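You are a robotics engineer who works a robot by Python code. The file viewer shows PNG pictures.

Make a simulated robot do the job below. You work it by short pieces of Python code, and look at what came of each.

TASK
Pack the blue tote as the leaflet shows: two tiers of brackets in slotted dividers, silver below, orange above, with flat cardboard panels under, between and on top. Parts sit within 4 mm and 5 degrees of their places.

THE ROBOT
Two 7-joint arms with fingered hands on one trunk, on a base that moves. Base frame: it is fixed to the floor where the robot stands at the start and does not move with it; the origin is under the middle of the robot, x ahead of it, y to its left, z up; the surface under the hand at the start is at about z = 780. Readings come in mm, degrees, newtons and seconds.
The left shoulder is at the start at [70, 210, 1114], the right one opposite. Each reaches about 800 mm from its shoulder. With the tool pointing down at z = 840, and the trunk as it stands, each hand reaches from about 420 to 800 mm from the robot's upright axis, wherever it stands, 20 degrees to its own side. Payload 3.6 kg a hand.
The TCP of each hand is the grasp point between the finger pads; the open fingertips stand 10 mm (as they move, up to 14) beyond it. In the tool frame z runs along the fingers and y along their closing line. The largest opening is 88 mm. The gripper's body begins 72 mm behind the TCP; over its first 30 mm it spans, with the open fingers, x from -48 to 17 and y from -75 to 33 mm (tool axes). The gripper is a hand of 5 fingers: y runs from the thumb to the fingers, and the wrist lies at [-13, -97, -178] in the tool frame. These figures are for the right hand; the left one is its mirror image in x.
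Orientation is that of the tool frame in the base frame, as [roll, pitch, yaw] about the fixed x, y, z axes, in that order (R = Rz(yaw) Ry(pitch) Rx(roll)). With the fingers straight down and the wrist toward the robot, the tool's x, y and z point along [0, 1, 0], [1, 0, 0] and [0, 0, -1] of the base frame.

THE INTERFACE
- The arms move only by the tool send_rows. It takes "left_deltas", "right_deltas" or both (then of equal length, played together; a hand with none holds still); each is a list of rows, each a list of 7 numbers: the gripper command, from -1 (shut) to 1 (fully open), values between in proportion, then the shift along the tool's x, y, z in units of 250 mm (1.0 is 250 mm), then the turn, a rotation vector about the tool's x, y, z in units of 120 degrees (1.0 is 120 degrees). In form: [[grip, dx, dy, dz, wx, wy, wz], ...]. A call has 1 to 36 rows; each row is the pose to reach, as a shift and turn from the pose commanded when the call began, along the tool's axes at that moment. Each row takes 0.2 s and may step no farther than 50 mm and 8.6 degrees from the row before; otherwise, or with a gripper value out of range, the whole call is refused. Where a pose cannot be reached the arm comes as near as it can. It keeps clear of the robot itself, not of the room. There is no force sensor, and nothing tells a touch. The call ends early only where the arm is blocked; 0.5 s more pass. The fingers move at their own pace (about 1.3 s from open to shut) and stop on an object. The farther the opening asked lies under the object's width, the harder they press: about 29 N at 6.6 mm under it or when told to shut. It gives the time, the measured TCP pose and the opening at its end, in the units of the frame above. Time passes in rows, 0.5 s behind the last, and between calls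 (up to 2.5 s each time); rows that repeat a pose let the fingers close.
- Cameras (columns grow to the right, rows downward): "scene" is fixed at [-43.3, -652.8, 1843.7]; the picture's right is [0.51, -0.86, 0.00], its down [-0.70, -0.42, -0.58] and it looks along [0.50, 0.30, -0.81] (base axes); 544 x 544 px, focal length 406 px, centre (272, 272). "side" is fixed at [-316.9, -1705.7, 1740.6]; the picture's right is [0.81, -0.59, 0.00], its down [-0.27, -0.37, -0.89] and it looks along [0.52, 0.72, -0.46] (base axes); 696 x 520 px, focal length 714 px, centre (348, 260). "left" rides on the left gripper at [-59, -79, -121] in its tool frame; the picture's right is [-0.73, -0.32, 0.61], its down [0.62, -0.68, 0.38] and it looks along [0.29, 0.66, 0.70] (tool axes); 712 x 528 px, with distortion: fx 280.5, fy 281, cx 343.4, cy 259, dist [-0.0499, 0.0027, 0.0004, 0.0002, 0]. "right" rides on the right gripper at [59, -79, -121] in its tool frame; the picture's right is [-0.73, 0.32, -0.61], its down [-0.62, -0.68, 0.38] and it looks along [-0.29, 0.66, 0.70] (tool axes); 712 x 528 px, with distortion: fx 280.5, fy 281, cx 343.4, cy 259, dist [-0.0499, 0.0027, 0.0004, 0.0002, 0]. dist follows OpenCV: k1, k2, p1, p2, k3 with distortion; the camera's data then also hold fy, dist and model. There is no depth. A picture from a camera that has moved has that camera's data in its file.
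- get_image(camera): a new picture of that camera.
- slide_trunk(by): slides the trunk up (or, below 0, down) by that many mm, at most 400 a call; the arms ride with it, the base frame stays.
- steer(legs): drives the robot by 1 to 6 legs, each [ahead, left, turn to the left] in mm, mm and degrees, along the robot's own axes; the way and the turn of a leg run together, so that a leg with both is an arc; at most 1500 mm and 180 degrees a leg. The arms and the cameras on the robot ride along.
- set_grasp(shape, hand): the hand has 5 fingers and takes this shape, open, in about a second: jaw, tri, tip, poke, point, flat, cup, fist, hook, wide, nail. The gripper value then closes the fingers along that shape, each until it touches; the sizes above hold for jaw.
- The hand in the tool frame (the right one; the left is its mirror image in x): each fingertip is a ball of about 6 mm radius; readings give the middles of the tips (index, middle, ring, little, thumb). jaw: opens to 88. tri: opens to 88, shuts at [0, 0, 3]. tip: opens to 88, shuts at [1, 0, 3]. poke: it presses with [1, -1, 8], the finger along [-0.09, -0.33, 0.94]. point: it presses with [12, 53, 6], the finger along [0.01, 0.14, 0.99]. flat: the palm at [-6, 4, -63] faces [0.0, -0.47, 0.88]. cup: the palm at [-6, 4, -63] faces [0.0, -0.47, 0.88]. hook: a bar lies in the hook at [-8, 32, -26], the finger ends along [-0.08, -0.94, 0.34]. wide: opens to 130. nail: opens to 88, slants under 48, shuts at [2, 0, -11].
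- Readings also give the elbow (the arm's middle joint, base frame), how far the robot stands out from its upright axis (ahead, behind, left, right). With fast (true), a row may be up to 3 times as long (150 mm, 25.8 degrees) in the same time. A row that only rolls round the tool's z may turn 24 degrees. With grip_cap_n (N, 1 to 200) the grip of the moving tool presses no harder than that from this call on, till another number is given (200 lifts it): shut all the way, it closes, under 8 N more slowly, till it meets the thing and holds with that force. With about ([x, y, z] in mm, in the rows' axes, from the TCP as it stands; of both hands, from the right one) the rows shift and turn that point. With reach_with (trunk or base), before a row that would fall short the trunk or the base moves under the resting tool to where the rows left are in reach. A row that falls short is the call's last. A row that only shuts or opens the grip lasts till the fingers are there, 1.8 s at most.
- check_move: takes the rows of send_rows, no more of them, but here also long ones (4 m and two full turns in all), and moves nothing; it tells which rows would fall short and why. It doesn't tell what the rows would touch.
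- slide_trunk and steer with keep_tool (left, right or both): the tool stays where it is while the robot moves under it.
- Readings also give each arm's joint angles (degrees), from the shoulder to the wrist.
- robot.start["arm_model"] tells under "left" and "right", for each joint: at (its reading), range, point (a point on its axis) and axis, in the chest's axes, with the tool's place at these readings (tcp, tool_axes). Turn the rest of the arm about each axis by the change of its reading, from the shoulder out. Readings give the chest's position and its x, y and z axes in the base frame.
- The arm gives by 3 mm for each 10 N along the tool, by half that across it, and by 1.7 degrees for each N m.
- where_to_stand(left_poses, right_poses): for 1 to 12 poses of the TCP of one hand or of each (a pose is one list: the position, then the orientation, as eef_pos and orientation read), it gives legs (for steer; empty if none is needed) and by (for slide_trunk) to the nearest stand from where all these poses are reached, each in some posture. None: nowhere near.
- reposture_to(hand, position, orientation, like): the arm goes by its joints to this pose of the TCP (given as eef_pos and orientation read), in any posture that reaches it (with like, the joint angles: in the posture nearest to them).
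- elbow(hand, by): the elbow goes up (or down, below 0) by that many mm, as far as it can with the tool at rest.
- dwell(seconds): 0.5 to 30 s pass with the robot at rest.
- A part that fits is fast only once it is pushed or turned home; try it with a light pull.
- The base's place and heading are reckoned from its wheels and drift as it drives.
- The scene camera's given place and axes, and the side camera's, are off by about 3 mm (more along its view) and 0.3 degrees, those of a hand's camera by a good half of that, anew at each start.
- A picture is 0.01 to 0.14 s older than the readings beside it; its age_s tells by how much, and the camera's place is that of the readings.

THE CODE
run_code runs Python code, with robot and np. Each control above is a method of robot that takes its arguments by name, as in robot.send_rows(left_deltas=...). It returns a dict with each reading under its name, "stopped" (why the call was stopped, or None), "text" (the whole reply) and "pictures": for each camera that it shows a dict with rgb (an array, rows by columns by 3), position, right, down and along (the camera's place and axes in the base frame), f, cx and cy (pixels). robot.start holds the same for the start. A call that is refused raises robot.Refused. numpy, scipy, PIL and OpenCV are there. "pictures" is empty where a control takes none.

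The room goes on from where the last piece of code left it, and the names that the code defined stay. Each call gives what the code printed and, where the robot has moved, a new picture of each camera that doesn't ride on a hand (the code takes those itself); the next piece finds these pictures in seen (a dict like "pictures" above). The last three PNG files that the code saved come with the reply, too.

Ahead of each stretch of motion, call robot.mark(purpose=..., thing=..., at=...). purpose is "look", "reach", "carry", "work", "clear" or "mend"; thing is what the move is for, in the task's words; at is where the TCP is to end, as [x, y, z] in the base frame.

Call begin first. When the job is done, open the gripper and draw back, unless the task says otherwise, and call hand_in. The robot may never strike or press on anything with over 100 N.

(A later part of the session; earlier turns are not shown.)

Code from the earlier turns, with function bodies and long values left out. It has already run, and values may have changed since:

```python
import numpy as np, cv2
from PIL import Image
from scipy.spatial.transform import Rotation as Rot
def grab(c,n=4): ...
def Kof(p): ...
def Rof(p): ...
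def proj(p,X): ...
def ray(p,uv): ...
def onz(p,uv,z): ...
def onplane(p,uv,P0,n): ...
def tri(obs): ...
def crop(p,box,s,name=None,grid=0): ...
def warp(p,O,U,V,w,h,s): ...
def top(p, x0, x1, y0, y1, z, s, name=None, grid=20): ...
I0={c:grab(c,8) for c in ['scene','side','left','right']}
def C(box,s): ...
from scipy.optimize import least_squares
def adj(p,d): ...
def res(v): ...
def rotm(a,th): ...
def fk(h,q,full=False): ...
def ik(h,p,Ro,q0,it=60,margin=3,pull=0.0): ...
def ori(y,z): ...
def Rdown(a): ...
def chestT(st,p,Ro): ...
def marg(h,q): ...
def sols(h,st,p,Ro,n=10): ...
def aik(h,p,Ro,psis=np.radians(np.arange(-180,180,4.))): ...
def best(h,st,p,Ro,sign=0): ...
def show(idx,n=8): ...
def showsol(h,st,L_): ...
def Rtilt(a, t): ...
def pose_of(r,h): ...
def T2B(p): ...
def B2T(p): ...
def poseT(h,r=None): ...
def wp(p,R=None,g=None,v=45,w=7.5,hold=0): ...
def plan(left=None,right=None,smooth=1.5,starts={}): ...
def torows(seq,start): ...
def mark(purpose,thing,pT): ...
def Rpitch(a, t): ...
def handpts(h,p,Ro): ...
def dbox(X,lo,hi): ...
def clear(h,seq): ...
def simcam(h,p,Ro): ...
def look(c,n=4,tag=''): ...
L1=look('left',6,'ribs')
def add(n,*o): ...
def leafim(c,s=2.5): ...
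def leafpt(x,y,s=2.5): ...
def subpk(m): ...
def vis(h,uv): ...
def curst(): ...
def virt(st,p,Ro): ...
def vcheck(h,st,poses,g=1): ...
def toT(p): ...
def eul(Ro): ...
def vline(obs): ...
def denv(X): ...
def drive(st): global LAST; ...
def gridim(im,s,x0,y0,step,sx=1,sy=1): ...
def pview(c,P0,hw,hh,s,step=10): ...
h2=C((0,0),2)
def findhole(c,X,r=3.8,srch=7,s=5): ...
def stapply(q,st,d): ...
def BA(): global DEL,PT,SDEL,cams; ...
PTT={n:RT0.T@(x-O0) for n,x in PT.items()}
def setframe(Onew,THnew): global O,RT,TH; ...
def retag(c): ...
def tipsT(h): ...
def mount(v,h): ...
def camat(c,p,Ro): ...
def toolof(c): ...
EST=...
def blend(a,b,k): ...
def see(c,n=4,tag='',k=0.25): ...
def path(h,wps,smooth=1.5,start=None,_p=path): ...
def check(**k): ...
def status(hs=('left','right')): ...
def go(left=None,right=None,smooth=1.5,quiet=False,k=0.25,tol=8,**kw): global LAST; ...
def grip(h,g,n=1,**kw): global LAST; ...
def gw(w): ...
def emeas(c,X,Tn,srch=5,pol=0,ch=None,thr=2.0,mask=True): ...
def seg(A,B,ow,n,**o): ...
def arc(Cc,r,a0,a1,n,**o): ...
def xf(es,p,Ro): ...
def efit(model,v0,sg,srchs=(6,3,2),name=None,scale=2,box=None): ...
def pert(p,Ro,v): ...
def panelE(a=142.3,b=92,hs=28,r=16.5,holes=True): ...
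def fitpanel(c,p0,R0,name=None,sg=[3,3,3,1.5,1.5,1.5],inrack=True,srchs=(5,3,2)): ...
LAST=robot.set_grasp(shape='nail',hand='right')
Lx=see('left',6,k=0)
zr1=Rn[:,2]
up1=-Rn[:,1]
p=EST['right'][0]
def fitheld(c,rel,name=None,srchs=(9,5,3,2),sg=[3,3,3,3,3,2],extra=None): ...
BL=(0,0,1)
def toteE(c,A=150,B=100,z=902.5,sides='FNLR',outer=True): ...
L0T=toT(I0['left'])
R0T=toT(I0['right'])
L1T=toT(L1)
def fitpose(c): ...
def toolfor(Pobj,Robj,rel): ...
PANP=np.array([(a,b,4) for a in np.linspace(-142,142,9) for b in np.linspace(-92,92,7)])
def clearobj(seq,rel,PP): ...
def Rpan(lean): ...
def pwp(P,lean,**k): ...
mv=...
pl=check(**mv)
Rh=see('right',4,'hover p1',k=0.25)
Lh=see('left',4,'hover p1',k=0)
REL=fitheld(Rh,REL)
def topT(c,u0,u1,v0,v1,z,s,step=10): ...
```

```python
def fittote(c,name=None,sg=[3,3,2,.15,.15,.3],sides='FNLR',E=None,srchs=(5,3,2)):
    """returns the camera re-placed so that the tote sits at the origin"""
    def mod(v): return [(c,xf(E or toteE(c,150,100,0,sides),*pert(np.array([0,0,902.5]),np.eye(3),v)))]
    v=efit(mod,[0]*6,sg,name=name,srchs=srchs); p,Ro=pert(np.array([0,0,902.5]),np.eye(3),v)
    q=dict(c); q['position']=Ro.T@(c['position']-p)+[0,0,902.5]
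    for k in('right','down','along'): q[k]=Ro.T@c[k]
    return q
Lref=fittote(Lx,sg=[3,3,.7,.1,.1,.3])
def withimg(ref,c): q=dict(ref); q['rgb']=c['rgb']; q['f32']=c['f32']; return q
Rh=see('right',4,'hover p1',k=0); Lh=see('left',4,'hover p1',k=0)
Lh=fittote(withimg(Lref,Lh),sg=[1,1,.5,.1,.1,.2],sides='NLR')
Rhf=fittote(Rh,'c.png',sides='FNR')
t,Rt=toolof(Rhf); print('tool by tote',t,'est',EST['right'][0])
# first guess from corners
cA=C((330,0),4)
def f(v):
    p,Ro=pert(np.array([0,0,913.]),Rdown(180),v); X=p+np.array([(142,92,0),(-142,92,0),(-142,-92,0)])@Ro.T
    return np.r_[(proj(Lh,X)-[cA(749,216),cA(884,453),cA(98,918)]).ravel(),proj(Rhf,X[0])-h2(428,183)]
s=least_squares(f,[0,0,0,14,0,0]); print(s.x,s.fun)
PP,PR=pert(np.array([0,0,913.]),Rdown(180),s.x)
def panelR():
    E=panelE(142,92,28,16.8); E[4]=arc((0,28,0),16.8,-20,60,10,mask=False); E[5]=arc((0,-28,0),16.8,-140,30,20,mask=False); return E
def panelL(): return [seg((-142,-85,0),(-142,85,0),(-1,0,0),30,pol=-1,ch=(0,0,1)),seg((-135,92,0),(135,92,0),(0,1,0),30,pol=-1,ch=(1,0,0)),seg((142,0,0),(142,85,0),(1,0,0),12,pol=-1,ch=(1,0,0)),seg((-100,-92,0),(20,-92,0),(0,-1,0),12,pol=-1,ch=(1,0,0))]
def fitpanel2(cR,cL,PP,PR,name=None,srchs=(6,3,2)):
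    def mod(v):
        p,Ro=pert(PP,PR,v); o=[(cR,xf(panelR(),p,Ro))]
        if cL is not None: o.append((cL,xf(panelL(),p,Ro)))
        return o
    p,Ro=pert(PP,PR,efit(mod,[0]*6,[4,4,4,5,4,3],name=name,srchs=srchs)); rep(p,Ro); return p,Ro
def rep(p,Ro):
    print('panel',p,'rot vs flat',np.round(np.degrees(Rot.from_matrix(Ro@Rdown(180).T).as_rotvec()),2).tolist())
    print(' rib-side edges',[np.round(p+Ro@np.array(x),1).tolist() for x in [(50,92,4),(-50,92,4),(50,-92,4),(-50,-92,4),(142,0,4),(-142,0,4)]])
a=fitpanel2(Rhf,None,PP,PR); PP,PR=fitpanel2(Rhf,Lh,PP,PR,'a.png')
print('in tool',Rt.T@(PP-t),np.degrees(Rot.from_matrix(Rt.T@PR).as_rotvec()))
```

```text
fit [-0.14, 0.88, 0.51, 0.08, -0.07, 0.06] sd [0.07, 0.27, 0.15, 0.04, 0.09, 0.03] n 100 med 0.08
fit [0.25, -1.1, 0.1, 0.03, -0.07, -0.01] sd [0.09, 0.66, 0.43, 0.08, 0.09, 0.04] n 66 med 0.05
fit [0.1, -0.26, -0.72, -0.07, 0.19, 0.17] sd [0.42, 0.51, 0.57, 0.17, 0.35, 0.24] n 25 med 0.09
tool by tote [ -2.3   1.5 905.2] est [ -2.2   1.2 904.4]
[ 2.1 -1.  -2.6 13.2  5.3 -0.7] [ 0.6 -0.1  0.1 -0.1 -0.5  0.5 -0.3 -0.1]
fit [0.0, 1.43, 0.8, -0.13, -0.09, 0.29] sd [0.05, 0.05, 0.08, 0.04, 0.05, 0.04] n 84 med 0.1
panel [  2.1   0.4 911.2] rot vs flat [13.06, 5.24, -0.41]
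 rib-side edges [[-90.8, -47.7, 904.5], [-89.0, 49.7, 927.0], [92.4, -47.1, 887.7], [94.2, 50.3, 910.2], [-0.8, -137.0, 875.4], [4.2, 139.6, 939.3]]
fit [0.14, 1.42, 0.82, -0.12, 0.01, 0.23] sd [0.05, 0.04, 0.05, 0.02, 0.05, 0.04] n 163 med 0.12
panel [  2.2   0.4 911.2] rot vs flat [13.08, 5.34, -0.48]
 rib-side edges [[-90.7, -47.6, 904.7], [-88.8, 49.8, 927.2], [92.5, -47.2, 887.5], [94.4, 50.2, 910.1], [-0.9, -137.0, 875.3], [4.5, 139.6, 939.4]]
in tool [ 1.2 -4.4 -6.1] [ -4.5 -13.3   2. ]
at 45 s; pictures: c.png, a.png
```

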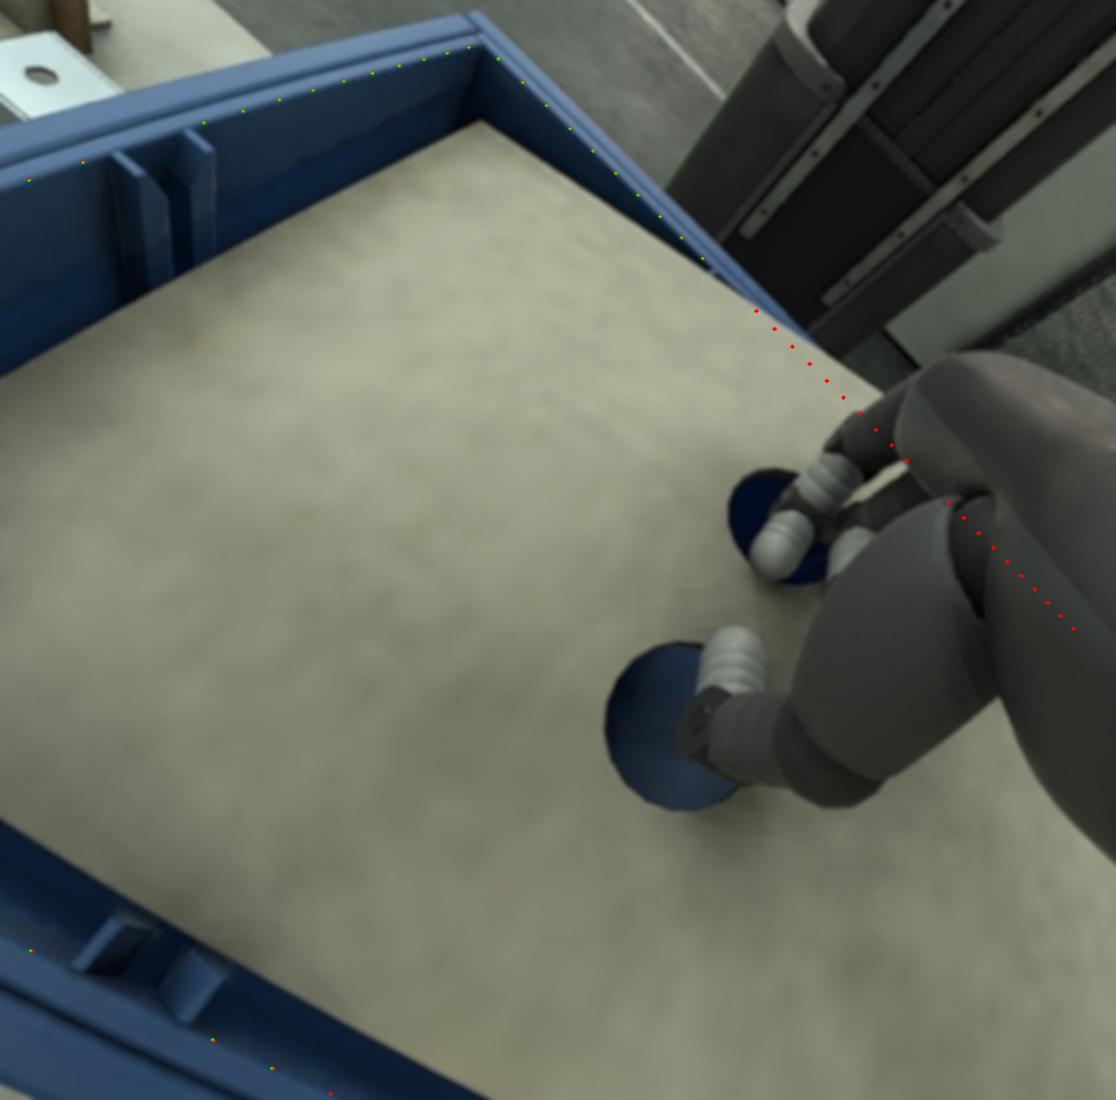

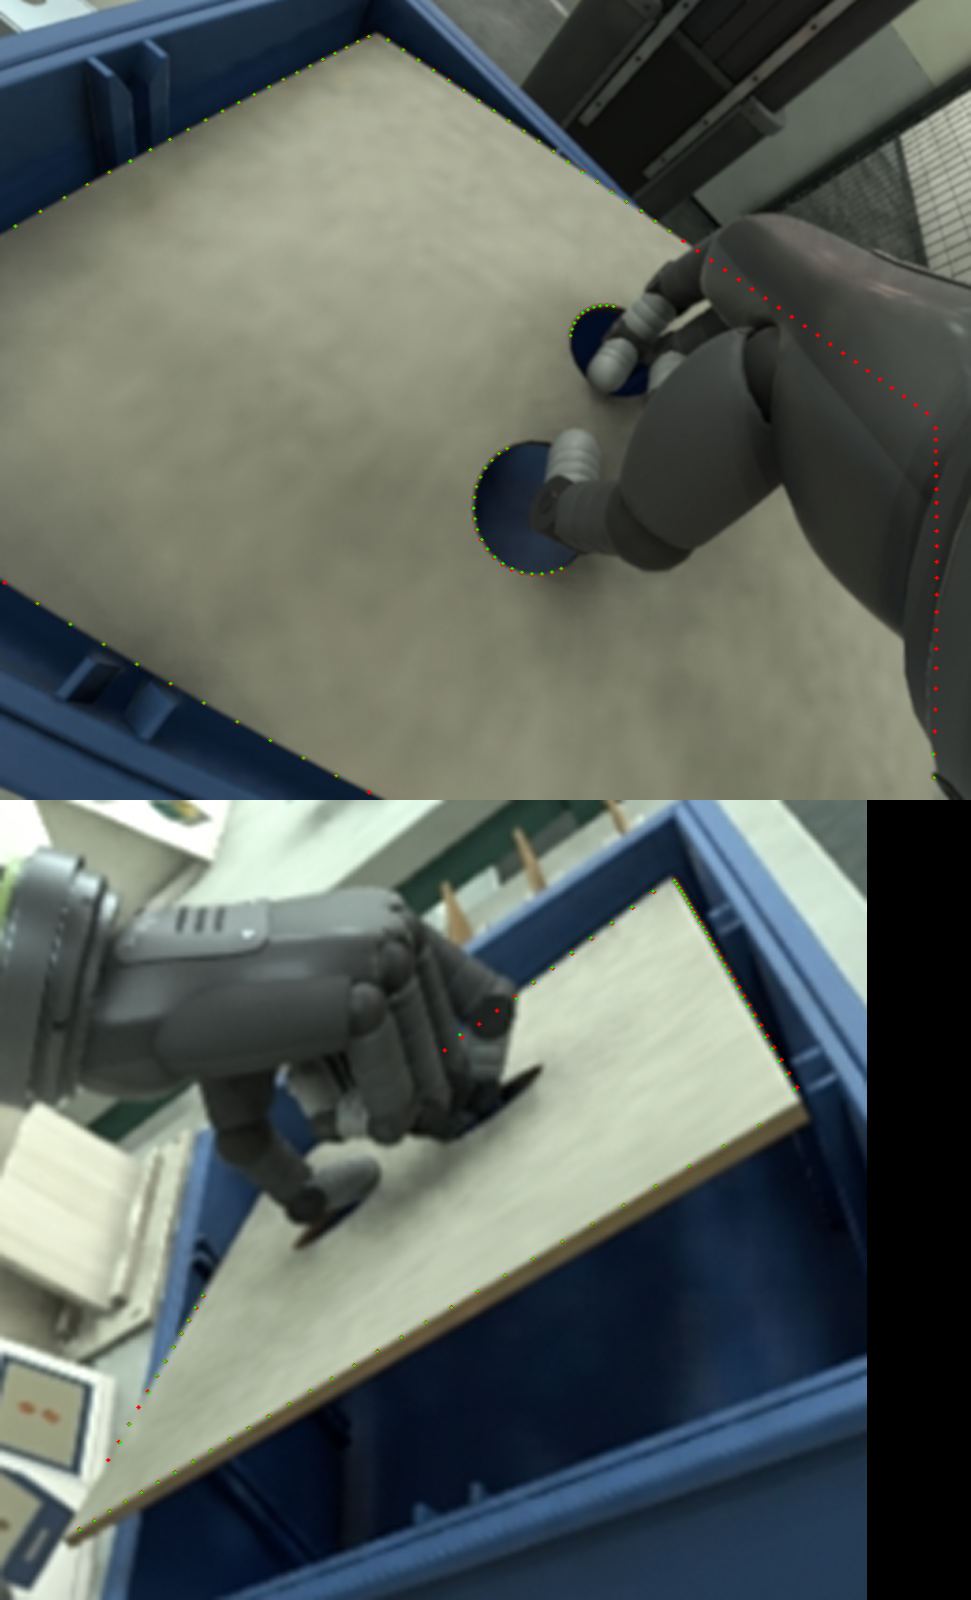

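```python
EST['right']=(t,Rt); REL=(Rt.T@(PP-t),Rt.T@PR)
def Rflat(roll=0,pitch=0,yaw=0): return Rot.from_euler('xyz',[roll,pitch,yaw],degrees=True).as_matrix()@Rdown(180)
def fw(P,roll=0,pitch=0,**k): return wp(*toolfor(P,Rflat(roll,pitch),REL),**k)
mv=dict(right=[fw((0,-.5,912),12,3,v=4,w=1.5),fw((0,-.5,880),8,0,v=9,w=2),fw((0,0,850),4,0,v=12,w=2)])
pl=check(**mv)
go(**mv,k=0); print(LAST['right_fingertips'])
def panelnow(name=None,useL=False):
    global PP,PR,REL,Rh,Lh
    Rh=fittote(see('right',3,k=0),sides='FNR',sg=[1,1,1,.1,.1,.1]); t,Rt=toolof(Rh); print('tool-est',t-EST['right'][0])
    Lh=withimg(Lref,see('left',3,k=0))
    PP,PR=fitpanel2(Rh,Lh if useL else None,t+Rt@REL[0],Rt@REL[1],name,srchs=(14,8,4,2)); REL=(Rt.T@(PP-t),Rt.T@PR); EST['right']=(t,Rt)
    print('in tool',REL[0],np.degrees(Rot.from_matrix(REL[1]).as_rotvec()))
panelnow('a.png'); crop(Lh,(330,0,680,330),3,'b.png')
```

```text
10 rows: every row is in reach {'right': {'table': 46, 'tote': 38}}
right est [ -3.9   0.1 843.4] read-est [ 0.1 -1.8  1.1] [-0.21, 0.36, -0.07] w 14.4 q [61, 9, -119, 67, 106, -68, -113] elb [  27. -169. 1220.]
t 46.9 chest [-345.  -11. 1380.] stopped None
[[3.0, 12.6, -10.8], [-7.2, -2.0, -49.5], [-20.6, -3.8, -54.6], [-30.8, -5.2, -59.2], [1.7, -17.4, -10.2]]
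fit [0.14, 0.0, -0.34, 0.06, -0.01, 0.02] sd [0.96, 1.0, 0.46, 0.08, 0.1, 0.1] n 17 med 0.08
tool-est [-0.1 -0.1  0.3]
fit [-0.16, -0.08, 0.02, 1.94, -0.06, 0.19] sd [0.04, 0.05, 0.12, 0.06, 0.05, 0.04] n 84 med 0.07
panel [ -0.3  -0.1 850.4] rot vs flat [5.88, -0.05, 0.17]
 rib-side edges [[-92.2, -49.7, 841.2], [-92.5, 49.7, 851.4], [91.8, -49.2, 841.4], [91.5, 50.3, 851.6], [0.1, -141.0, 831.8], [-0.7, 141.5, 860.9]]
in tool [ 1.3 -4.2 -6.1] [ -4.4 -15.3   1.9]
at 47 s; pictures: scene, side, a.png, b.png
```

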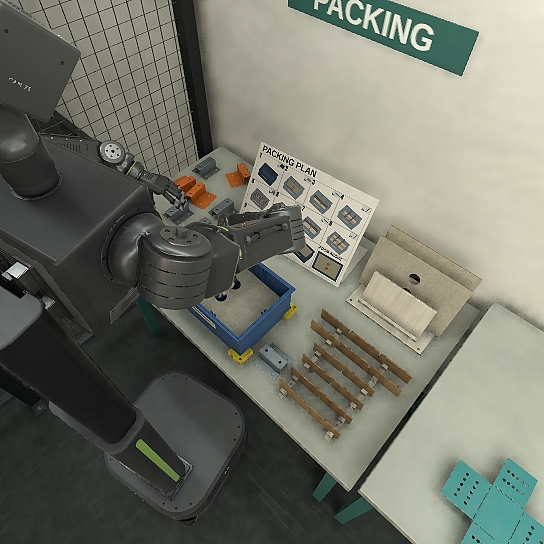

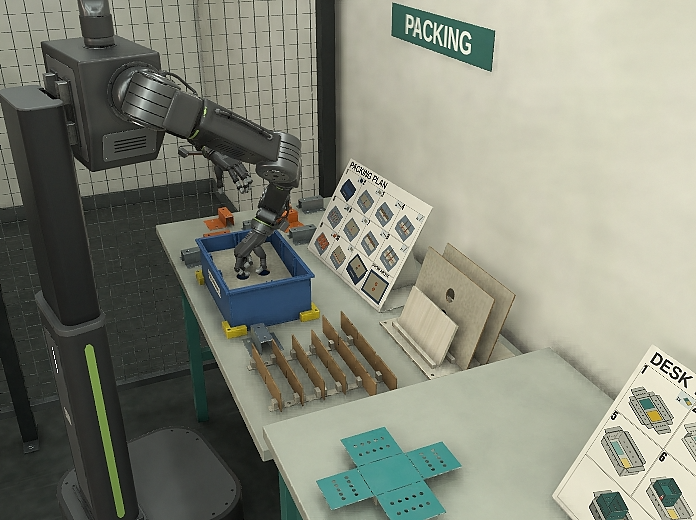

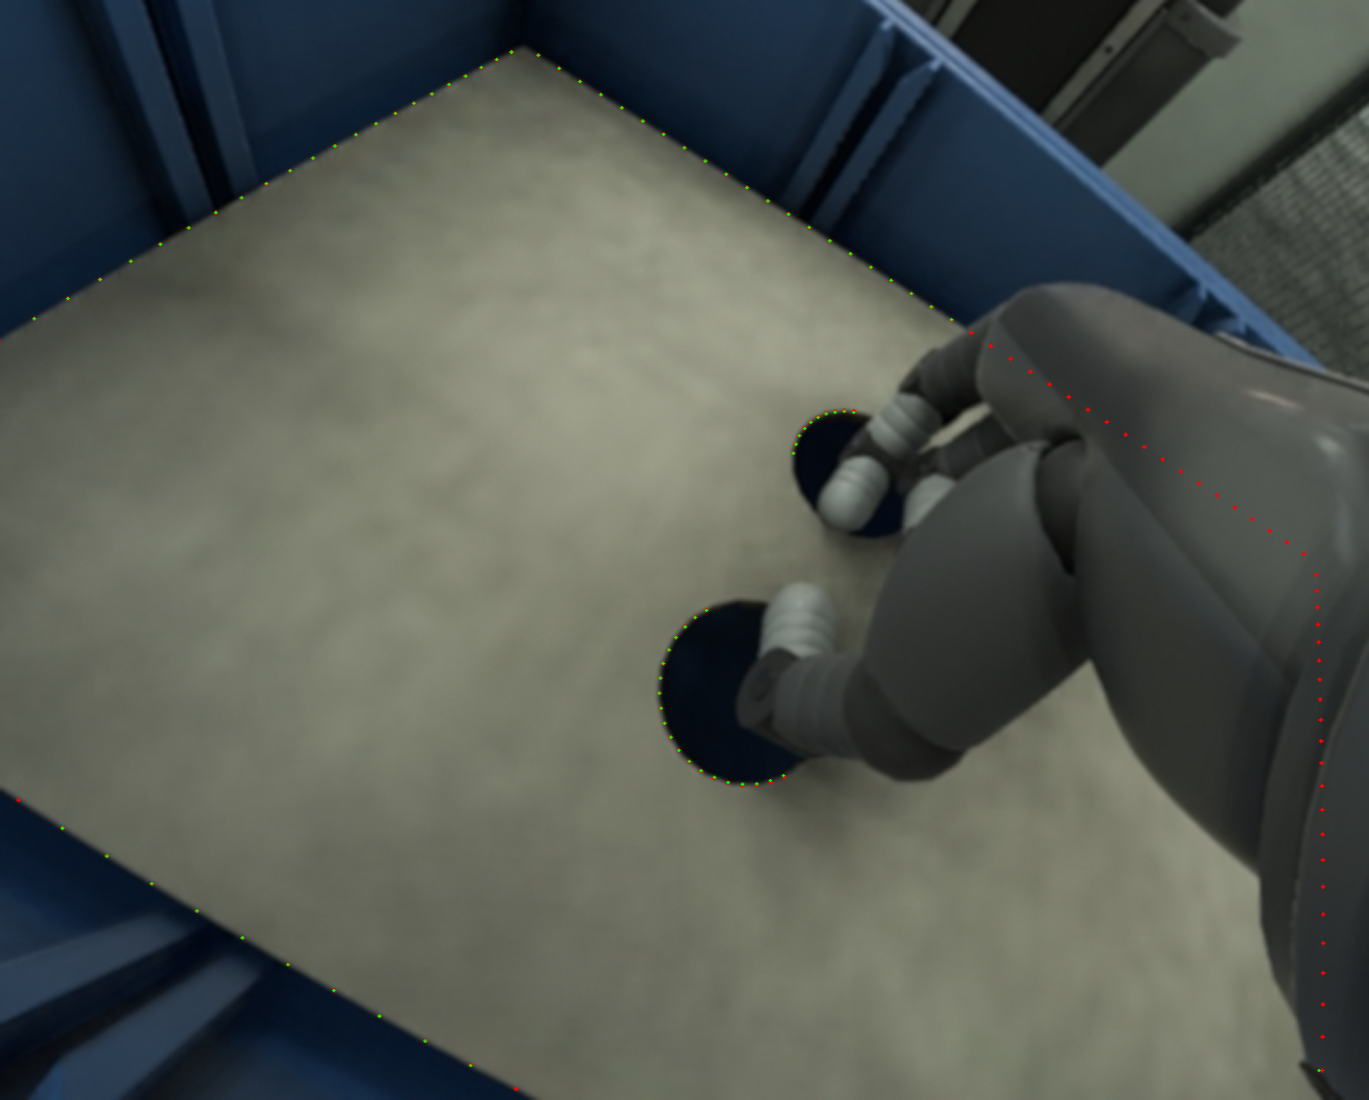

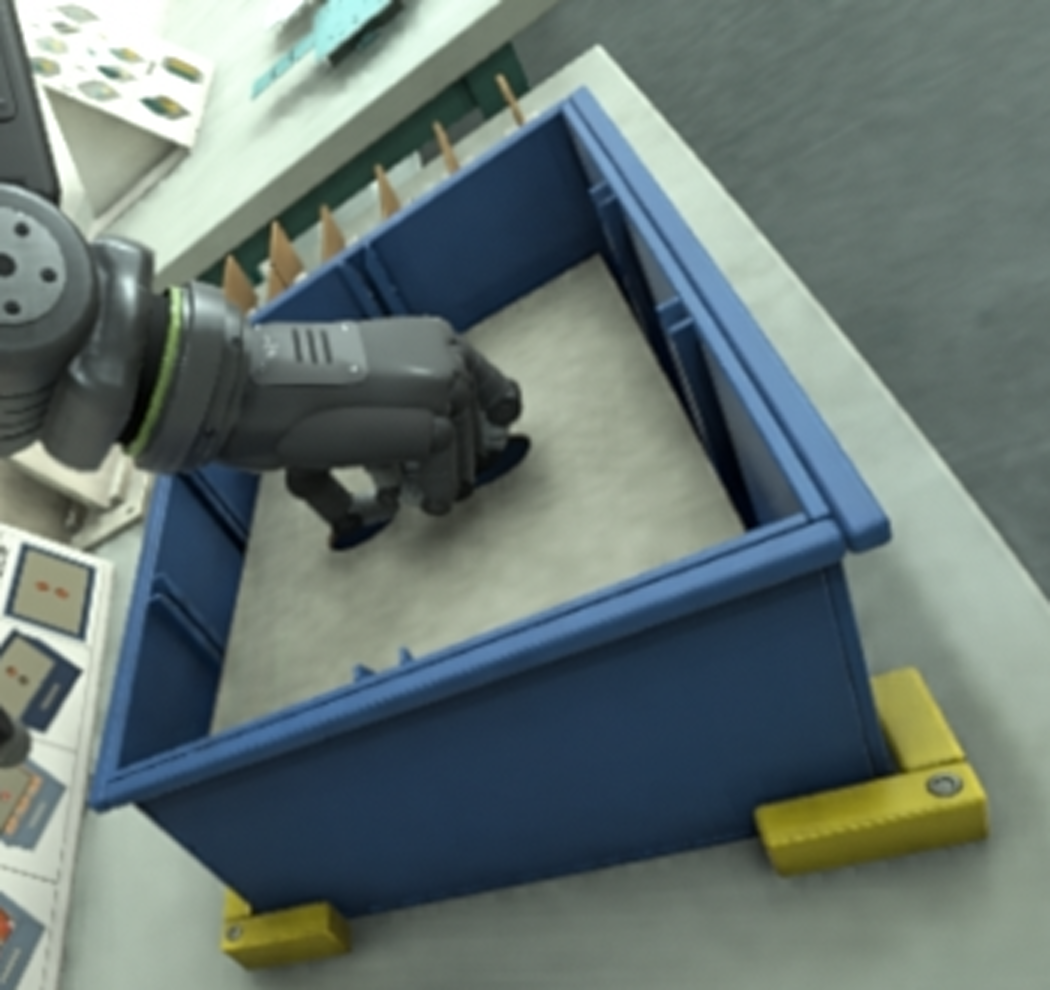

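```python
L0f=fittote(L0T)
def mod(v): return [(Lref,[seg((-60,-150,v[0]),(-15,-150,v[0]),(0,0,1),10,pol=-1,ch=BL,thr=1),seg((15,-150,v[0]),(90,-150,v[0]),(0,0,1),10,pol=-1,ch=BL,thr=1)]),(L0f,[seg((100,-140,v[0]),(100,140,v[0]),(0,0,1),30,pol=-1,ch=BL,thr=1)])]
zf=efit(mod,[787],[5],srchs=(3,2))[0]
def mod(v): return [(Lh_,[seg((-142,-85,v[0]),(-142,85,v[0]),(-1,0,0),30,pol=-1,ch=(1,0,0))])]
zf=float(np.clip(zf,785,789)); print(zf)
go(right=[fw((0,0,812),4.5,0,v=14),fw((0,0,zf+6.5),3,0,v=6)],k=0); print(LAST['right_fingertips'])
Rh=see('right',3,k=0); t,Rt=toolof(Rh)
PP,PR=fitpanel2(Rh,None,np.array([0,0,zf+6.5]),Rflat(1),None,srchs=(14,8,4,2)); REL=(Rt.T@(PP-t),Rt.T@PR); print(REL[0])
Image.fromarray(Rh['rgb']).save('a.png')
```

```text
fit [-0.79, -1.09, -0.07, 0.06, -0.13, -0.02] sd [0.11, 0.2, 0.42, 0.11, 0.21, 0.08] n 75 med 0.07
fit [785.26] sd [0.15] n 46 med 0.1
785.2620479784864
right est [ -3.7  -0.2 785.2] read-est [-0.3 -0.9 -0.8] [-0.07, 0.52, -0.06] w 14.4 q [51, 0, -118, 42, 105, -71, -123] elb [ -18. -126. 1175.]
t 48.8 chest [-344.  -11. 1379.] stopped None
[[3.0, 12.6, -10.8], [-7.2, -2.0, -49.5], [-20.6, -3.8, -54.6], [-30.8, -5.2, -59.2], [1.7, -17.4, -10.2]]
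fit [-0.06, 0.11, -0.0, -1.03, -0.01, -0.08] sd [0.04, 0.05, 0.07, 0.04, 0.05, 0.04] n 87 med 0.09
panel [ -0.1   0.1 791.8] rot vs flat [-0.03, -0.01, -0.08]
 rib-side edges [[-92.1, -49.8, 787.8], [-92.0, 50.2, 787.7], [91.9, -50.0, 787.8], [92.0, 50.0, 787.8], [-0.2, -141.9, 787.8], [0.1, 142.1, 787.7]]
[ 1.2 -4.2 -6.2]
at 49 s; pictures: scene, side, a.png
```

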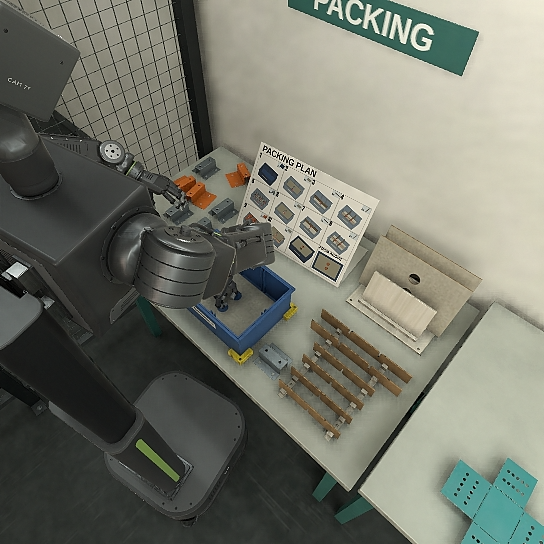

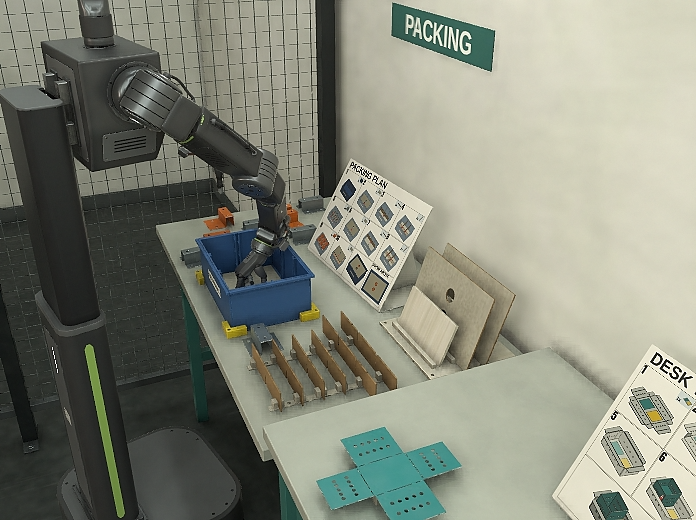

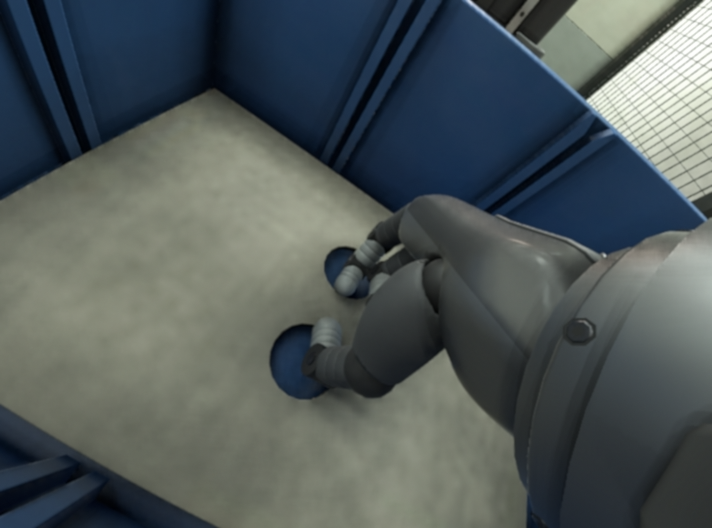

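```python
PTT['l1L'],PTT['l1R']
p,Ro=EST['right']
mark('clear','first cardboard panel',(0,0,900))
go(right=[wp(p+[2.5,0,0.5],g=gw(35),v=0.8,hold=1),wp(p+[2.5,0,14],v=7),wp(p+[-3,-5,70],v=25)],k=0,smooth=1,grip_cap_n=200)
Rh=see('right',3,k=0); a=fitpanel2(Rh,None,np.array([0,0,791.8]),Rflat(0),None,srchs=(8,4,2))
DL1=np.array([102.5,-384.8,833.])
mv=dict(right=[wp((0,-40,945),Rdown(165),v=45),wp((50,-220,960),Rdown(90)),wp((95,-375,900),Rdown(15)),wp(DL1+[0,0,38],Rdown(0),v=20)])
pl=check(**mv)
Image.fromarray(Rh['rgb']).save('a.png')
```

```text
right est [ -6.7  -5.2 855.2] read-est [0.6 0.1 0.2] [0.04, 0.33, -0.01] w 34.4 q [63, 10, -120, 69, 106, -70, -109] elb [  32. -171. 1225.]
t 52.3 chest [-344.  -10. 1379.] stopped None
fit [1.05, -1.22, -2.41, -0.14, -0.13, -1.15] sd [0.04, 0.06, 0.06, 0.04, 0.07, 0.03] n 120 med 0.06
panel [  1.   -1.2 789.4] rot vs flat [-0.14, -0.13, -1.15]
 rib-side edges [[-91.9, -49.4, 785.3], [-89.9, 50.6, 785.0], [92.0, -53.1, 785.7], [94.0, 46.9, 785.5], [-1.8, -143.2, 785.7], [3.9, 140.7, 785.0]]
27 rows: right hand would fall short: row 27 (row 27: joint 3, 5 at its end (1 is at the shoulder); short by 3.0 mm and 52.0 degrees; another posture of the arm reaches the last pose; with reach_with the robot looks for a place from which the rows are in reach) {'right': {'tote': 37, 'div': 28}}
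at 52 s; pictures: scene, side, a.png
```

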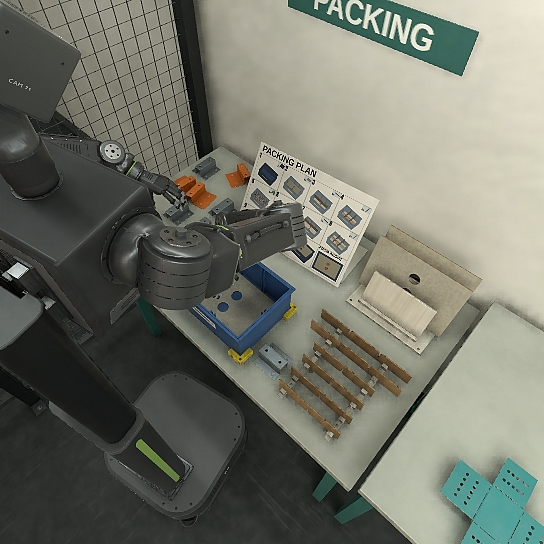

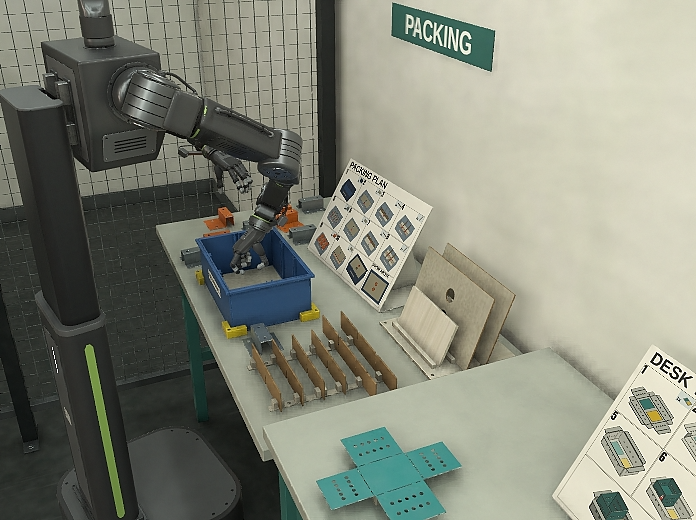

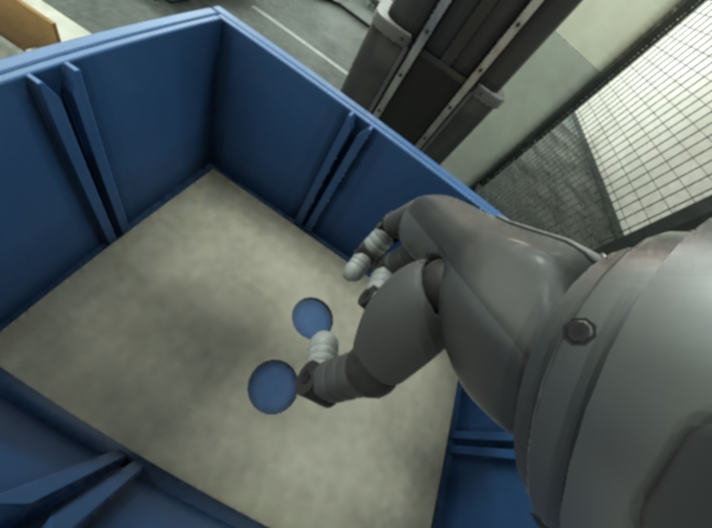

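```python
def simq(h,seq,q0=None,st=None,start=None,sub=2):
    q=np.array(LAST[h+'_joint angles'] if q0 is None else q0,float); st=st or curst(); out=[]; Rz=rotm([0,0,1],np.radians(st[2])); errs=[]
    for p,Ro,g in seq:
        q,e=ik(h,*chestT(st,p,Ro),q,it=25,margin=0); _,_,pts,_=fk(h,q,True); out.append((q,Rz@pts[3]+[st[0],st[1],st[3]],e))
    return out
def ok(h,wps):
    s=plan(**{h:wps})[h]; stp=max(1,int(np.ceil(len(s)/36)))
    t=robot.check_move(**{h+'_deltas':torows(s[::-1][::stp][::-1],EST[h])})['text'].split('\n')[0]; return t[:150],len(s)
for q,e,er in simq('right',pl['right'])[::3]: print(np.round(q),np.round(e),round(er))
end=wp(DL1+[0,0,38],Rdown(0),v=20)
for nm,w in dict(
 a=[wp((0,-30,945),Rdown(150)),wp((30,-100,960),Rdown(90)),wp((80,-250,940),Rdown(20)),wp((100,-370,900),Rdown(0)),end],
 b=[wp((0,-40,945),Rdown(165)),wp((30,-300,960),Rdown(110)),wp((70,-400,920),Rdown(50)),end],
 c=[wp((0,-40,945),Rdown(165)),wp((0,-220,960),Rdown(90)),wp((20,-340,920),Rdown(20)),end],
 d=[wp((0,-40,945),Rdown(165)),wp((50,-220,960),Rpitch(90,-20)),wp((95,-375,900),Rpitch(25,-20)),end],
 e=[wp((0,-40,945),Rdown(165)),wp((50,-220,960),Rtilt(90,20)),wp((95,-375,900),Rtilt(25,20)),end],
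 f=[wp((0,-40,945),Rdown(165)),wp((50,-220,960),Rtilt(90,-20)),wp((95,-375,900),Rtilt(25,-20)),end],
 ).items():
    s=simq('right',plan(right=w)['right']); print(nm,ok('right',w),np.round(s[-1][0]),round(s[-1][2]))
```

```text
[  64.   13. -119.   73.  106.  -68. -108.] [  39. -183. 1233.] 0
[  71.   36. -113.   97.  110.  -60. -102.] [  42. -300. 1282.] 0
[  70.   51. -113.  103.  112.  -50.  -95.] [   9. -371. 1297.] 0
[  69.   64. -113.  106.  114.  -41.  -88.] [ -34. -425. 1313.] 0
[  67.   75. -112.  108.  117.  -32.  -81.] [ -78. -461. 1330.] 0
[  64.   81. -113.  106.  122.  -20.  -76.] [-108. -478. 1338.] 0
[  60.   84. -114.  104.  131.   -6.  -70.] [-122. -484. 1340.] 0
[  54.   84. -113.  100.  139.    6.  -63.] [-126. -485. 1337.] 0
[  52.   80. -115.   96.  152.   19.  -56.] [-115. -478. 1324.] 0
a ('right hand would fall short: row 26, 27, 28 (row 26: joint 3, 5 at its end (1 is at the shoulder); short by 5.0 mm and 51.0 degrees; another posture o', 28) [ 20.  78. -79.  93. -14. -23. 111.] 0
b ('right hand would fall short: row 27 (row 27: joint 3, 7 at its end (1 is at the shoulder); short by 3.0 mm and 111.0 degrees; another posture of the a', 27) [ 27.  78. -87.  93. 164.  23. -65.] 0
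c ("right hand would fall short: row 19, 28, 29 (row 19: the arm can't take that pose from this posture; short by 11.0 mm and 6.0 degrees; another posture", 29) [  65.   74. -133.   93.  153.   27.  -43.] 0
d ('right hand would fall short: row 28 (row 28: joint 3, 5 at its end (1 is at the shoulder); short by 2.0 mm and 53.0 degrees; another posture of the ar', 28) [ 26.  78. -86.  93. -16. -23. 114.] 0
e ('right hand would fall short: row 28 (row 28: joint 3, 7 at its end (1 is at the shoulder); short by 3.0 mm and 111.0 degrees; another posture of the a', 28) [ 27.  78. -87.  93. 164.  23. -65.] 0
f ('right hand would fall short: row 28 (row 28: joint 3, 5 at its end (1 is at the shoulder); short by 2.0 mm and 53.0 degrees; another posture of the ar', 28) [-12.  72. -38.  93.   2. -22.  85.] 0
at 52 s; pictures: scene, side
```

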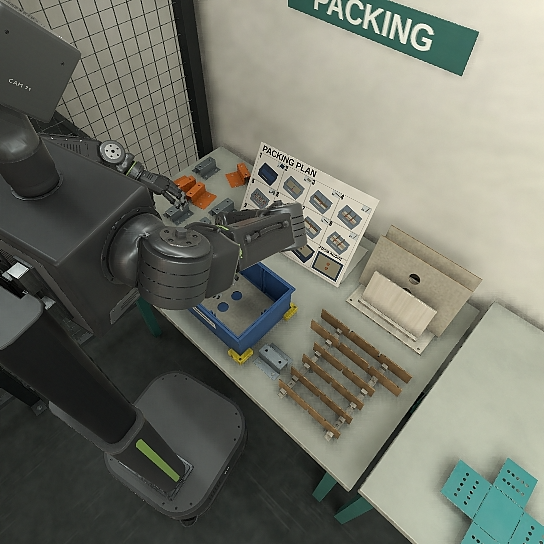

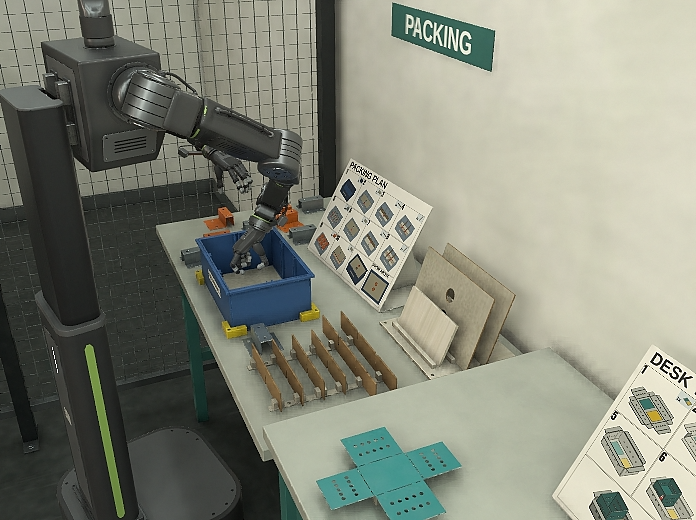

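```python
def cands(h,p,Ro,sign=-1,step=15,st=None):
    st=st or curst(); q,el,ps=aik(h,*chestT(st,p,Ro),np.radians(np.arange(-180,180,float(step))))
    return [x for x in q if np.sign(x[5])==sign or sign==0]
def trial(h,start,wps,sign=-1,step=12,st=None):
    seq=plan(**{h:wps},starts={h:start})[h]
    for q0 in cands(h,*start,sign,step,st):
        s=simq(h,seq,q0,st); Q=np.array([a[0] for a in s]); jump=np.abs(np.diff(np.r_[[q0],Q],axis=0)).max()
        m=np.array([marg(h,q) for q in Q]).min(0)
        print(np.round(q0).astype(int),'->',np.round(Q[-1]).astype(int),'minmarg',int(m.min()),'j',m.argmin()+1,'jump',int(jump),'err',int(max(a[2] for a in s)),'elb v',int(min(a[1][1] for a in s)),int(max(a[1][1] for a in s)))
for lean in (0,-15):
    Rg_=Rtilt(0,lean); print(lean,Rg_[:,2])
    trial('right',(DL1+[0,0,38],Rg_),[wp(DL1-[0,0,9]),wp(DL1+[0,0,40]),wp((80,-340,950)),wp((0,0,950)),wp((0,0,826))])
print('turn to pl-')
trial('right',(DL1+[0,0,38],Rdown(0)),[wp(DL1-[0,0,9]),wp(DL1+[0,0,40]),wp((80,-340,950),Rdown(20)),wp((30,-150,950),Rdown(100)),wp((0,0,950),Rdown(180)),wp((0,0,826))],0)
```

```text
21 -67 -55] -> [-26 -21  -9  97 -41 -40  28] minmarg 0 j 2 jump 12 err 0 elb v -185 -100
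[ 14 -10  71  93  17 -70 -64] -> [-26 -21  -9  97 -41 -40  28] minmarg 0 j 2 jump 15 err 0 elb v -162 -97
[ 22 -12  81  93  11 -72 -73] -> [-26 -21  -9  97 -41 -40  28] minmarg 0 j 2 jump 15 err 0 elb v -146 -98
[ 31 -12  91  93   6 -73 -82] -> [-26 -21  -9  97 -41 -40  28] minmarg 0 j 2 jump 20 err 0 elb v -136 -98
[ 39 -12 102  93   1 -74 -91] -> [  56  -23  147   81   -7  -66 -125] minmarg 0 j 2 jump 20 err 158 elb v -134 -34
[  48   -9  111   93   -5  -74 -101] -> [  56  -23  147   81   -7  -66 -125] minmarg 0 j 2 jump 17 err 158 elb v -139 -34
[  55   -5  121   93  -10  -73 -110] -> [  56  -23  147   81   -7  -66 -125] minmarg 0 j 2 jump 14 err 158 elb v -151 -34
[  62    0  130   93  -15  -71 -119] -> [  56  -23  147   81   -7  -66 -125] minmarg 0 j 2 jump 11 err 158 elb v -170 -34
[  69    5  138   93  -20  -68 -128] -> [  56  -23  147   81   -7  -66 -125] minmarg 0 j 2 jump 11 err 158 elb v -194 -34
[  74   12  146   93  -25  -64 -137] -> [  56  -23  147   81   -7  -66 -125] minmarg 0 j 2 jump 11 err 158 elb v -220 -34
-15 [ 0.  -0.3 -1. ]
[  68   70 -137   98   -9  -44  115] -> [  65   -4 -147   90   37  -79  140] minmarg 0 j 3 jump 22 err 84 elb v -471 -82
[  43   74 -105   98   -7  -43  102] -> [  65   -4 -147   90   37  -79  140] minmarg 0 j 3 jump 43 err 84 elb v -479 -82
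[ 11  73 -66  98  -4 -42  89] -> [-15  -5 -32  90 -51 -66  51] minmarg 0 j 6 jump 43 err 0 elb v -484 -165
[-10  68 -38  98  -2 -42  75] -> [-15  -5 -32  90 -51 -66  51] minmarg 0 j 6 jump 26 err 0 elb v -485 -165
[-20  60 -21  98   1 -42  61] -> [-15  -5 -32  90 -51 -66  51] minmarg 0 j 6 jump 19 err 0 elb v -479 -165
[-24  52  -9  98   4 -42  47] -> [-15  -5 -32  90 -51 -66  51] minmarg 0 j 6 jump 17 err 0 elb v -458 -165
[-25  43   0  98   6 -43  33] -> [-15  -5 -31  90 -51 -65  51] minmarg 0 j 6 jump 10 err 0 elb v -427 -165
[-24  34   7  98   8 -44  20] -> [-15  -5 -31  90 -51 -65  51] minmarg 0 j 6 jump 10 err 0 elb v -390 -165
[-22  25  15  98  10 -45   7] -> [-18 -11 -25  90 -56 -60  47] minmarg 6 j 6 jump 10 err 0 elb v -349 -135
[-20  17  22  98  11 -47  -6] -> [-21 -20 -16  90 -61 -52  41] minmarg 0 j 2 jump 10 err 0 elb v -308 -94
[-16   9  29  98  11 -49 -18] -> [-21 -20 -16  90 -61 -52  41] minmarg 0 j 2 jump 10 err 0 elb v -270 -94
[-11   2  37  98  11 -51 -30] -> [-21 -20 -16  90 -61 -52  41] minmarg 0 j 2 jump 10 err 0 elb v -231 -94
[ -5  -5  45  98  11 -52 -41] -> [-21 -20 -16  90 -61 -52  41] minmarg 0 j 2 jump 11 err 0 elb v -196 -94
[  2 -11  54  98  10 -54 -53] -> [-21 -20 -16  90 -61 -52  41] minmarg 0 j 2 jump 12 err 0 elb v -164 -94
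[  9 -15  64  98   9 -56 -64] -> [-21 -20 -16  90 -61 -52  41] minmarg 0 j 2 jump 13 err 0 elb v -137 -94
[ 18 -19  75  98   7 -57 -75] -> [-21 -20 -16  90 -61 -52  41] minmarg 0 j 2 jump 17 err 0 elb v -116 -88
[ 27 -20  86  98   5 -58 -86] -> [-21 -20 -16  90 -61 -52  41] minmarg 0 j 2 jump 20 err 0 elb v -107 -88
[ 37 -20  97  98   3 -59 -97] -> [  56  -23  147   77   -3  -55 -134] minmarg 0 j 2 jump 17 err 190 elb v -95 -34
[  46  -18  108   98    1  -59 -107] -> [  56  -23  147   77   -3  -55 -134] minmarg 0 j 2 jump 18 err 190 elb v -97 -34
[  54  -14  119   98   -1  -59 -118] -> [  56  -23  147   77   -3  -55 -134] minmarg 0 j 2 jump 13 err 190 elb v -106 -34
[  62  -10  128   98   -3  -59 -129] -> [  56  -23  147   77   -3  -55 -134] minmarg 0 j 2 jump 13 err 190 elb v -123 -34
[  68   -4  137   98   -5  -58 -140] -> [  56  -23  147   77   -3  -55 -134] minmarg 0 j 2 jump 13 err 190 elb v -146 -34
[  74    3  145   98   -7  -57 -150] -> [  56  -23  147   77   -3  -55 -134] minmarg 0 j 2 jump 13 err 190 elb v -176 -34
[170 112 142  98  -2 -42  75] -> [170 147 122 118 -32 -81  77] minmarg 0 j 1 jump 10 err 111 elb v -485 -348
turn to pl-
[  61   75 -128   93  -25  -26  134] -> [  60   12 -121   62  116  -62 -128] minmarg 0 j 3 jump 41 err 0 elb v -494 -179
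[ 25  78 -84  93 -15 -23 113] -> [  53   15 -106   62  102  -70 -125] minmarg 7 j 6 jump 28 err 0 elb v -494 -196
[ -7  74 -44  93  -2 -22  90] -> [  47   16  -95   62   93  -75 -124] minmarg 0 j 6 jump 29 err 0 elb v -494 -204
[-21  67 -23  93  12 -23  67] -> [  47   16  -95   62   93  -75 -124] minmarg 0 j 6 jump 26 err 0 elb v -495 -204
[-27  59 -10  93  23 -25  46] -> [  47   16  -95   62   93  -75 -124] minmarg 0 j 6 jump 23 err 0 elb v -498 -204
[-28  50   0  93  31 -29  29] -> [  47   16  -95   62   93  -75 -124] minmarg 0 j 6 jump 18 err 0 elb v -496 -204
[-27  42   8  93  35 -34  14] -> [  47   16  -95   62   93  -75 -124] minmarg 0 j 6 jump 10 err 0 elb v -491 -204
[-25  33  15  93  36 -39   2] -> [  47   16  -95   62   93  -75 -124] minmarg 0 j 6 jump 9 err 0 elb v -467 -204
[-22  25  22  93  36 -45  -9] -> [  47   16  -95   62   93  -75 -124] minmarg 0 j 6 jump 9 err 0 elb v -434 -204
[-18  18  29  93  35 -50 -18] -> [  47   16  -95   62   93  -75 -124] minmarg 0 j 6 jump 9 err 0 elb v -395 -204
[-13  11  36  93  32 -55 -28] -> [  47   16  -95   62   93  -75 -124] minmarg 0 j 6 jump 9 err 0 elb v -382 -204
[ -8   4  44  93  29 -59 -37] -> [  47   16  -95   62   93  -75 -124] minmarg 0 j 6 jump 9 err 0 elb v -382 -204
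[ -1  -2  52  93  26 -64 -46] -> [  47   16  -95   62   93  -75 -124] minmarg 0 j 6 jump 9 err 0 elb v -382 -204
[  6  -6  61  93  21 -67 -55] -> [  47   16  -95   62   93  -75 -124] minmarg 0 j 6 jump 9 err 0 elb v -382 -180
[ 14 -10  71  93  17 -70 -64] -> [  47   16  -95   62   93  -75 -124] minmarg 0 j 6 jump 17 err 0 elb v -382 -152
[ 22 -12  81  93  11 -72 -73] -> [  47   16  -95   62   93  -75 -124] minmarg 0 j 6 jump 26 err 0 elb v -382 -138
[ 31 -12  91  93   6 -73 -82] -> [  47   16  -95   62   93  -75 -124] minmarg 0 j 6 jump 26 err 0 elb v -382 -127
[ 39 -12 102  93   1 -74 -91] -> [  60  -23  147   36 -132  -73 -172] minmarg 0 j 2 jump 27 err 100 elb v -188 -33
[  48   -9  111   93   -5  -74 -101] -> [  60  -23  147   36 -132  -73 -172] minmarg 0 j 2 jump 27 err 100 elb v -188 -33
[  55   -5  121   93  -10  -73 -110] -> [  60  -23  147   36 -132  -73 -172] minmarg 0 j 2 jump 27 err 100 elb v -188 -33
[  62    0  130   93  -15  -71 -119] -> [  60  -23  147   36 -132  -73 -172] minmarg 0 j 2 jump 17 err 100 elb v -182 -33
[  69    5  138   93  -20  -68 -128] -> [  60  -23  147   36 -132  -73 -172] minmarg 0 j 2 jump 12 err 100 elb v -194 -33
[  74   12  146   93  -25  -64 -137] -> [  60  -23  147   36 -132  -73 -172] minmarg 0 j 2 jump 11 err 100 elb v -220 -33
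[  61   75 -128   93  155   26  -46] -> [  60   11 -121   62  117  -62 -128] minmarg 0 j 3 jump 59 err 7 elb v -493 -178
[ -27   59  -10   93 -157   25 -134] -> [  68   17 -147   81 -164  -21 -172] minmarg 0 j 3 jump 106 err 360 elb v -498 -204
[ -28   50    0   93 -149   29 -151] -> [  68   17 -147   81 -164  -21 -172] minmarg 0 j 3 jump 106 err 360 elb v -496 -204
[ -27   42    8   93 -145   34 -166] -> [  68   17 -147   81 -164  -21 -172] minmarg 0 j 3 jump 106 err 360 elb v -495 -204
[ -22   25   22   93 -144   45  171] -> [ 47  16 -95  62 -87  75  56] minmarg 0 j 6 jump 9 err 0 elb v -434 -204
[ -18   18   29   93 -145   50  162] -> [ 47  16 -95  62 -87  75  56] minmarg 0 j 6 jump 9 err 0 elb v -395 -204
[ -13   11   36   93 -148   55  152] -> [ 47  16 -95  62 -87  75  56] minmarg 0 j 6 jump 9 err 0 elb v -383 -204
[  -8    4   44   93 -151   59  143] -> [ 47  16 -95  62 -87  75  56] minmarg 0 j 6 jump 9 err 0 elb v -383 -204
[  -1   -2   52   93 -154   64  134] -> [ 47  16 -95  62 -87  75  56] minmarg 0 j 6 jump 9 err 0 elb v -383 -204
[   6   -6   61   93 -159   67  125] -> [ 47  16 -95  62 -87  75  56] minmarg 0 j 6 jump 9 err 0 elb v -383 -180
[  14  -10   71   93 -163   70  116] -> [ 47  16 -95  62 -87  75  56] minmarg 0 j 6 jump 17 err 0 elb v -383 -152
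[ 69   5 138  93 160  68  52] -> [ 60 -23 147  36  48  73   8] minmarg 0 j 2 jump 12 err 92 elb v -193 -33
[ 74  12 146  93 155  64  43] -> [ 60 -23 147  36  48  73   8] minmarg 0 j 2 jump 12 err 92 elb v -220 -33
at 52 s; pictures: none, as the robot has not moved
```

```python
def jline(h,qa,qb,n=21,st=None):
    s=st or curst(); Rz=rotm([0,0,1],np.radians(s[2])); o=np.array([s[0],s[1],s[3]]); seq=[];el=[]
    for f in np.linspace(0,1,n):
        p,Ro,pts,_=fk(h,qa+(qb-qa)*f,True); seq.append((Rz@p+o,Rz@Ro,1)); el.append(Rz@pts[3]+o)
    return seq,np.array(el)
up_=[wp((0,-30,950),Rdown(170),v=40)]
qa=simq('right',plan(right=up_)['right'])[-1][0]
tg=(DL1+[0,0,45],Rdown(0))
qb=min(cands('right',*tg,step=4),key=lambda q:abs(q[2]+70)); print(qa,qb)
seq,el=jline('right',qa,qb); print(clear('right',seq)); print(np.array([s[0] for s in seq])[::2]); print(ok('right',up_))
```

```text
[  71.5   31.6 -113.1   95.2  110.7  -63.6 -105.5] [ 11.5  78.4 -68.   94.6  -9.6 -22.8 105. ]
{'leaf': (134, 12, 6), 'table': (29, 12, 3), 'fence': (625, 0, 8), 'wall': (338, 17, 6), 'tote': (-14, 9, 10), 'div': (-7, 13, 4), 'tab2': (160, 20, 6)}
[[  -0.   -30.   950. ]
 [  17.3  -55.3  921.7]
 [  32.5  -84.9  896.6]
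 [  45.7 -118.3  875. ]
 [  57.6 -155.2  857.4]
 [  68.7 -194.9  845. ]
 [  79.  -236.3  838.8]
 [  88.2 -278.   839.5]
 [  95.7 -318.   847.2]
 [ 100.8 -354.3  860.9]
 [ 103.  -385.6  879.1]]
('every row is in reach', 4)
at 52 s; pictures: scene, side
```

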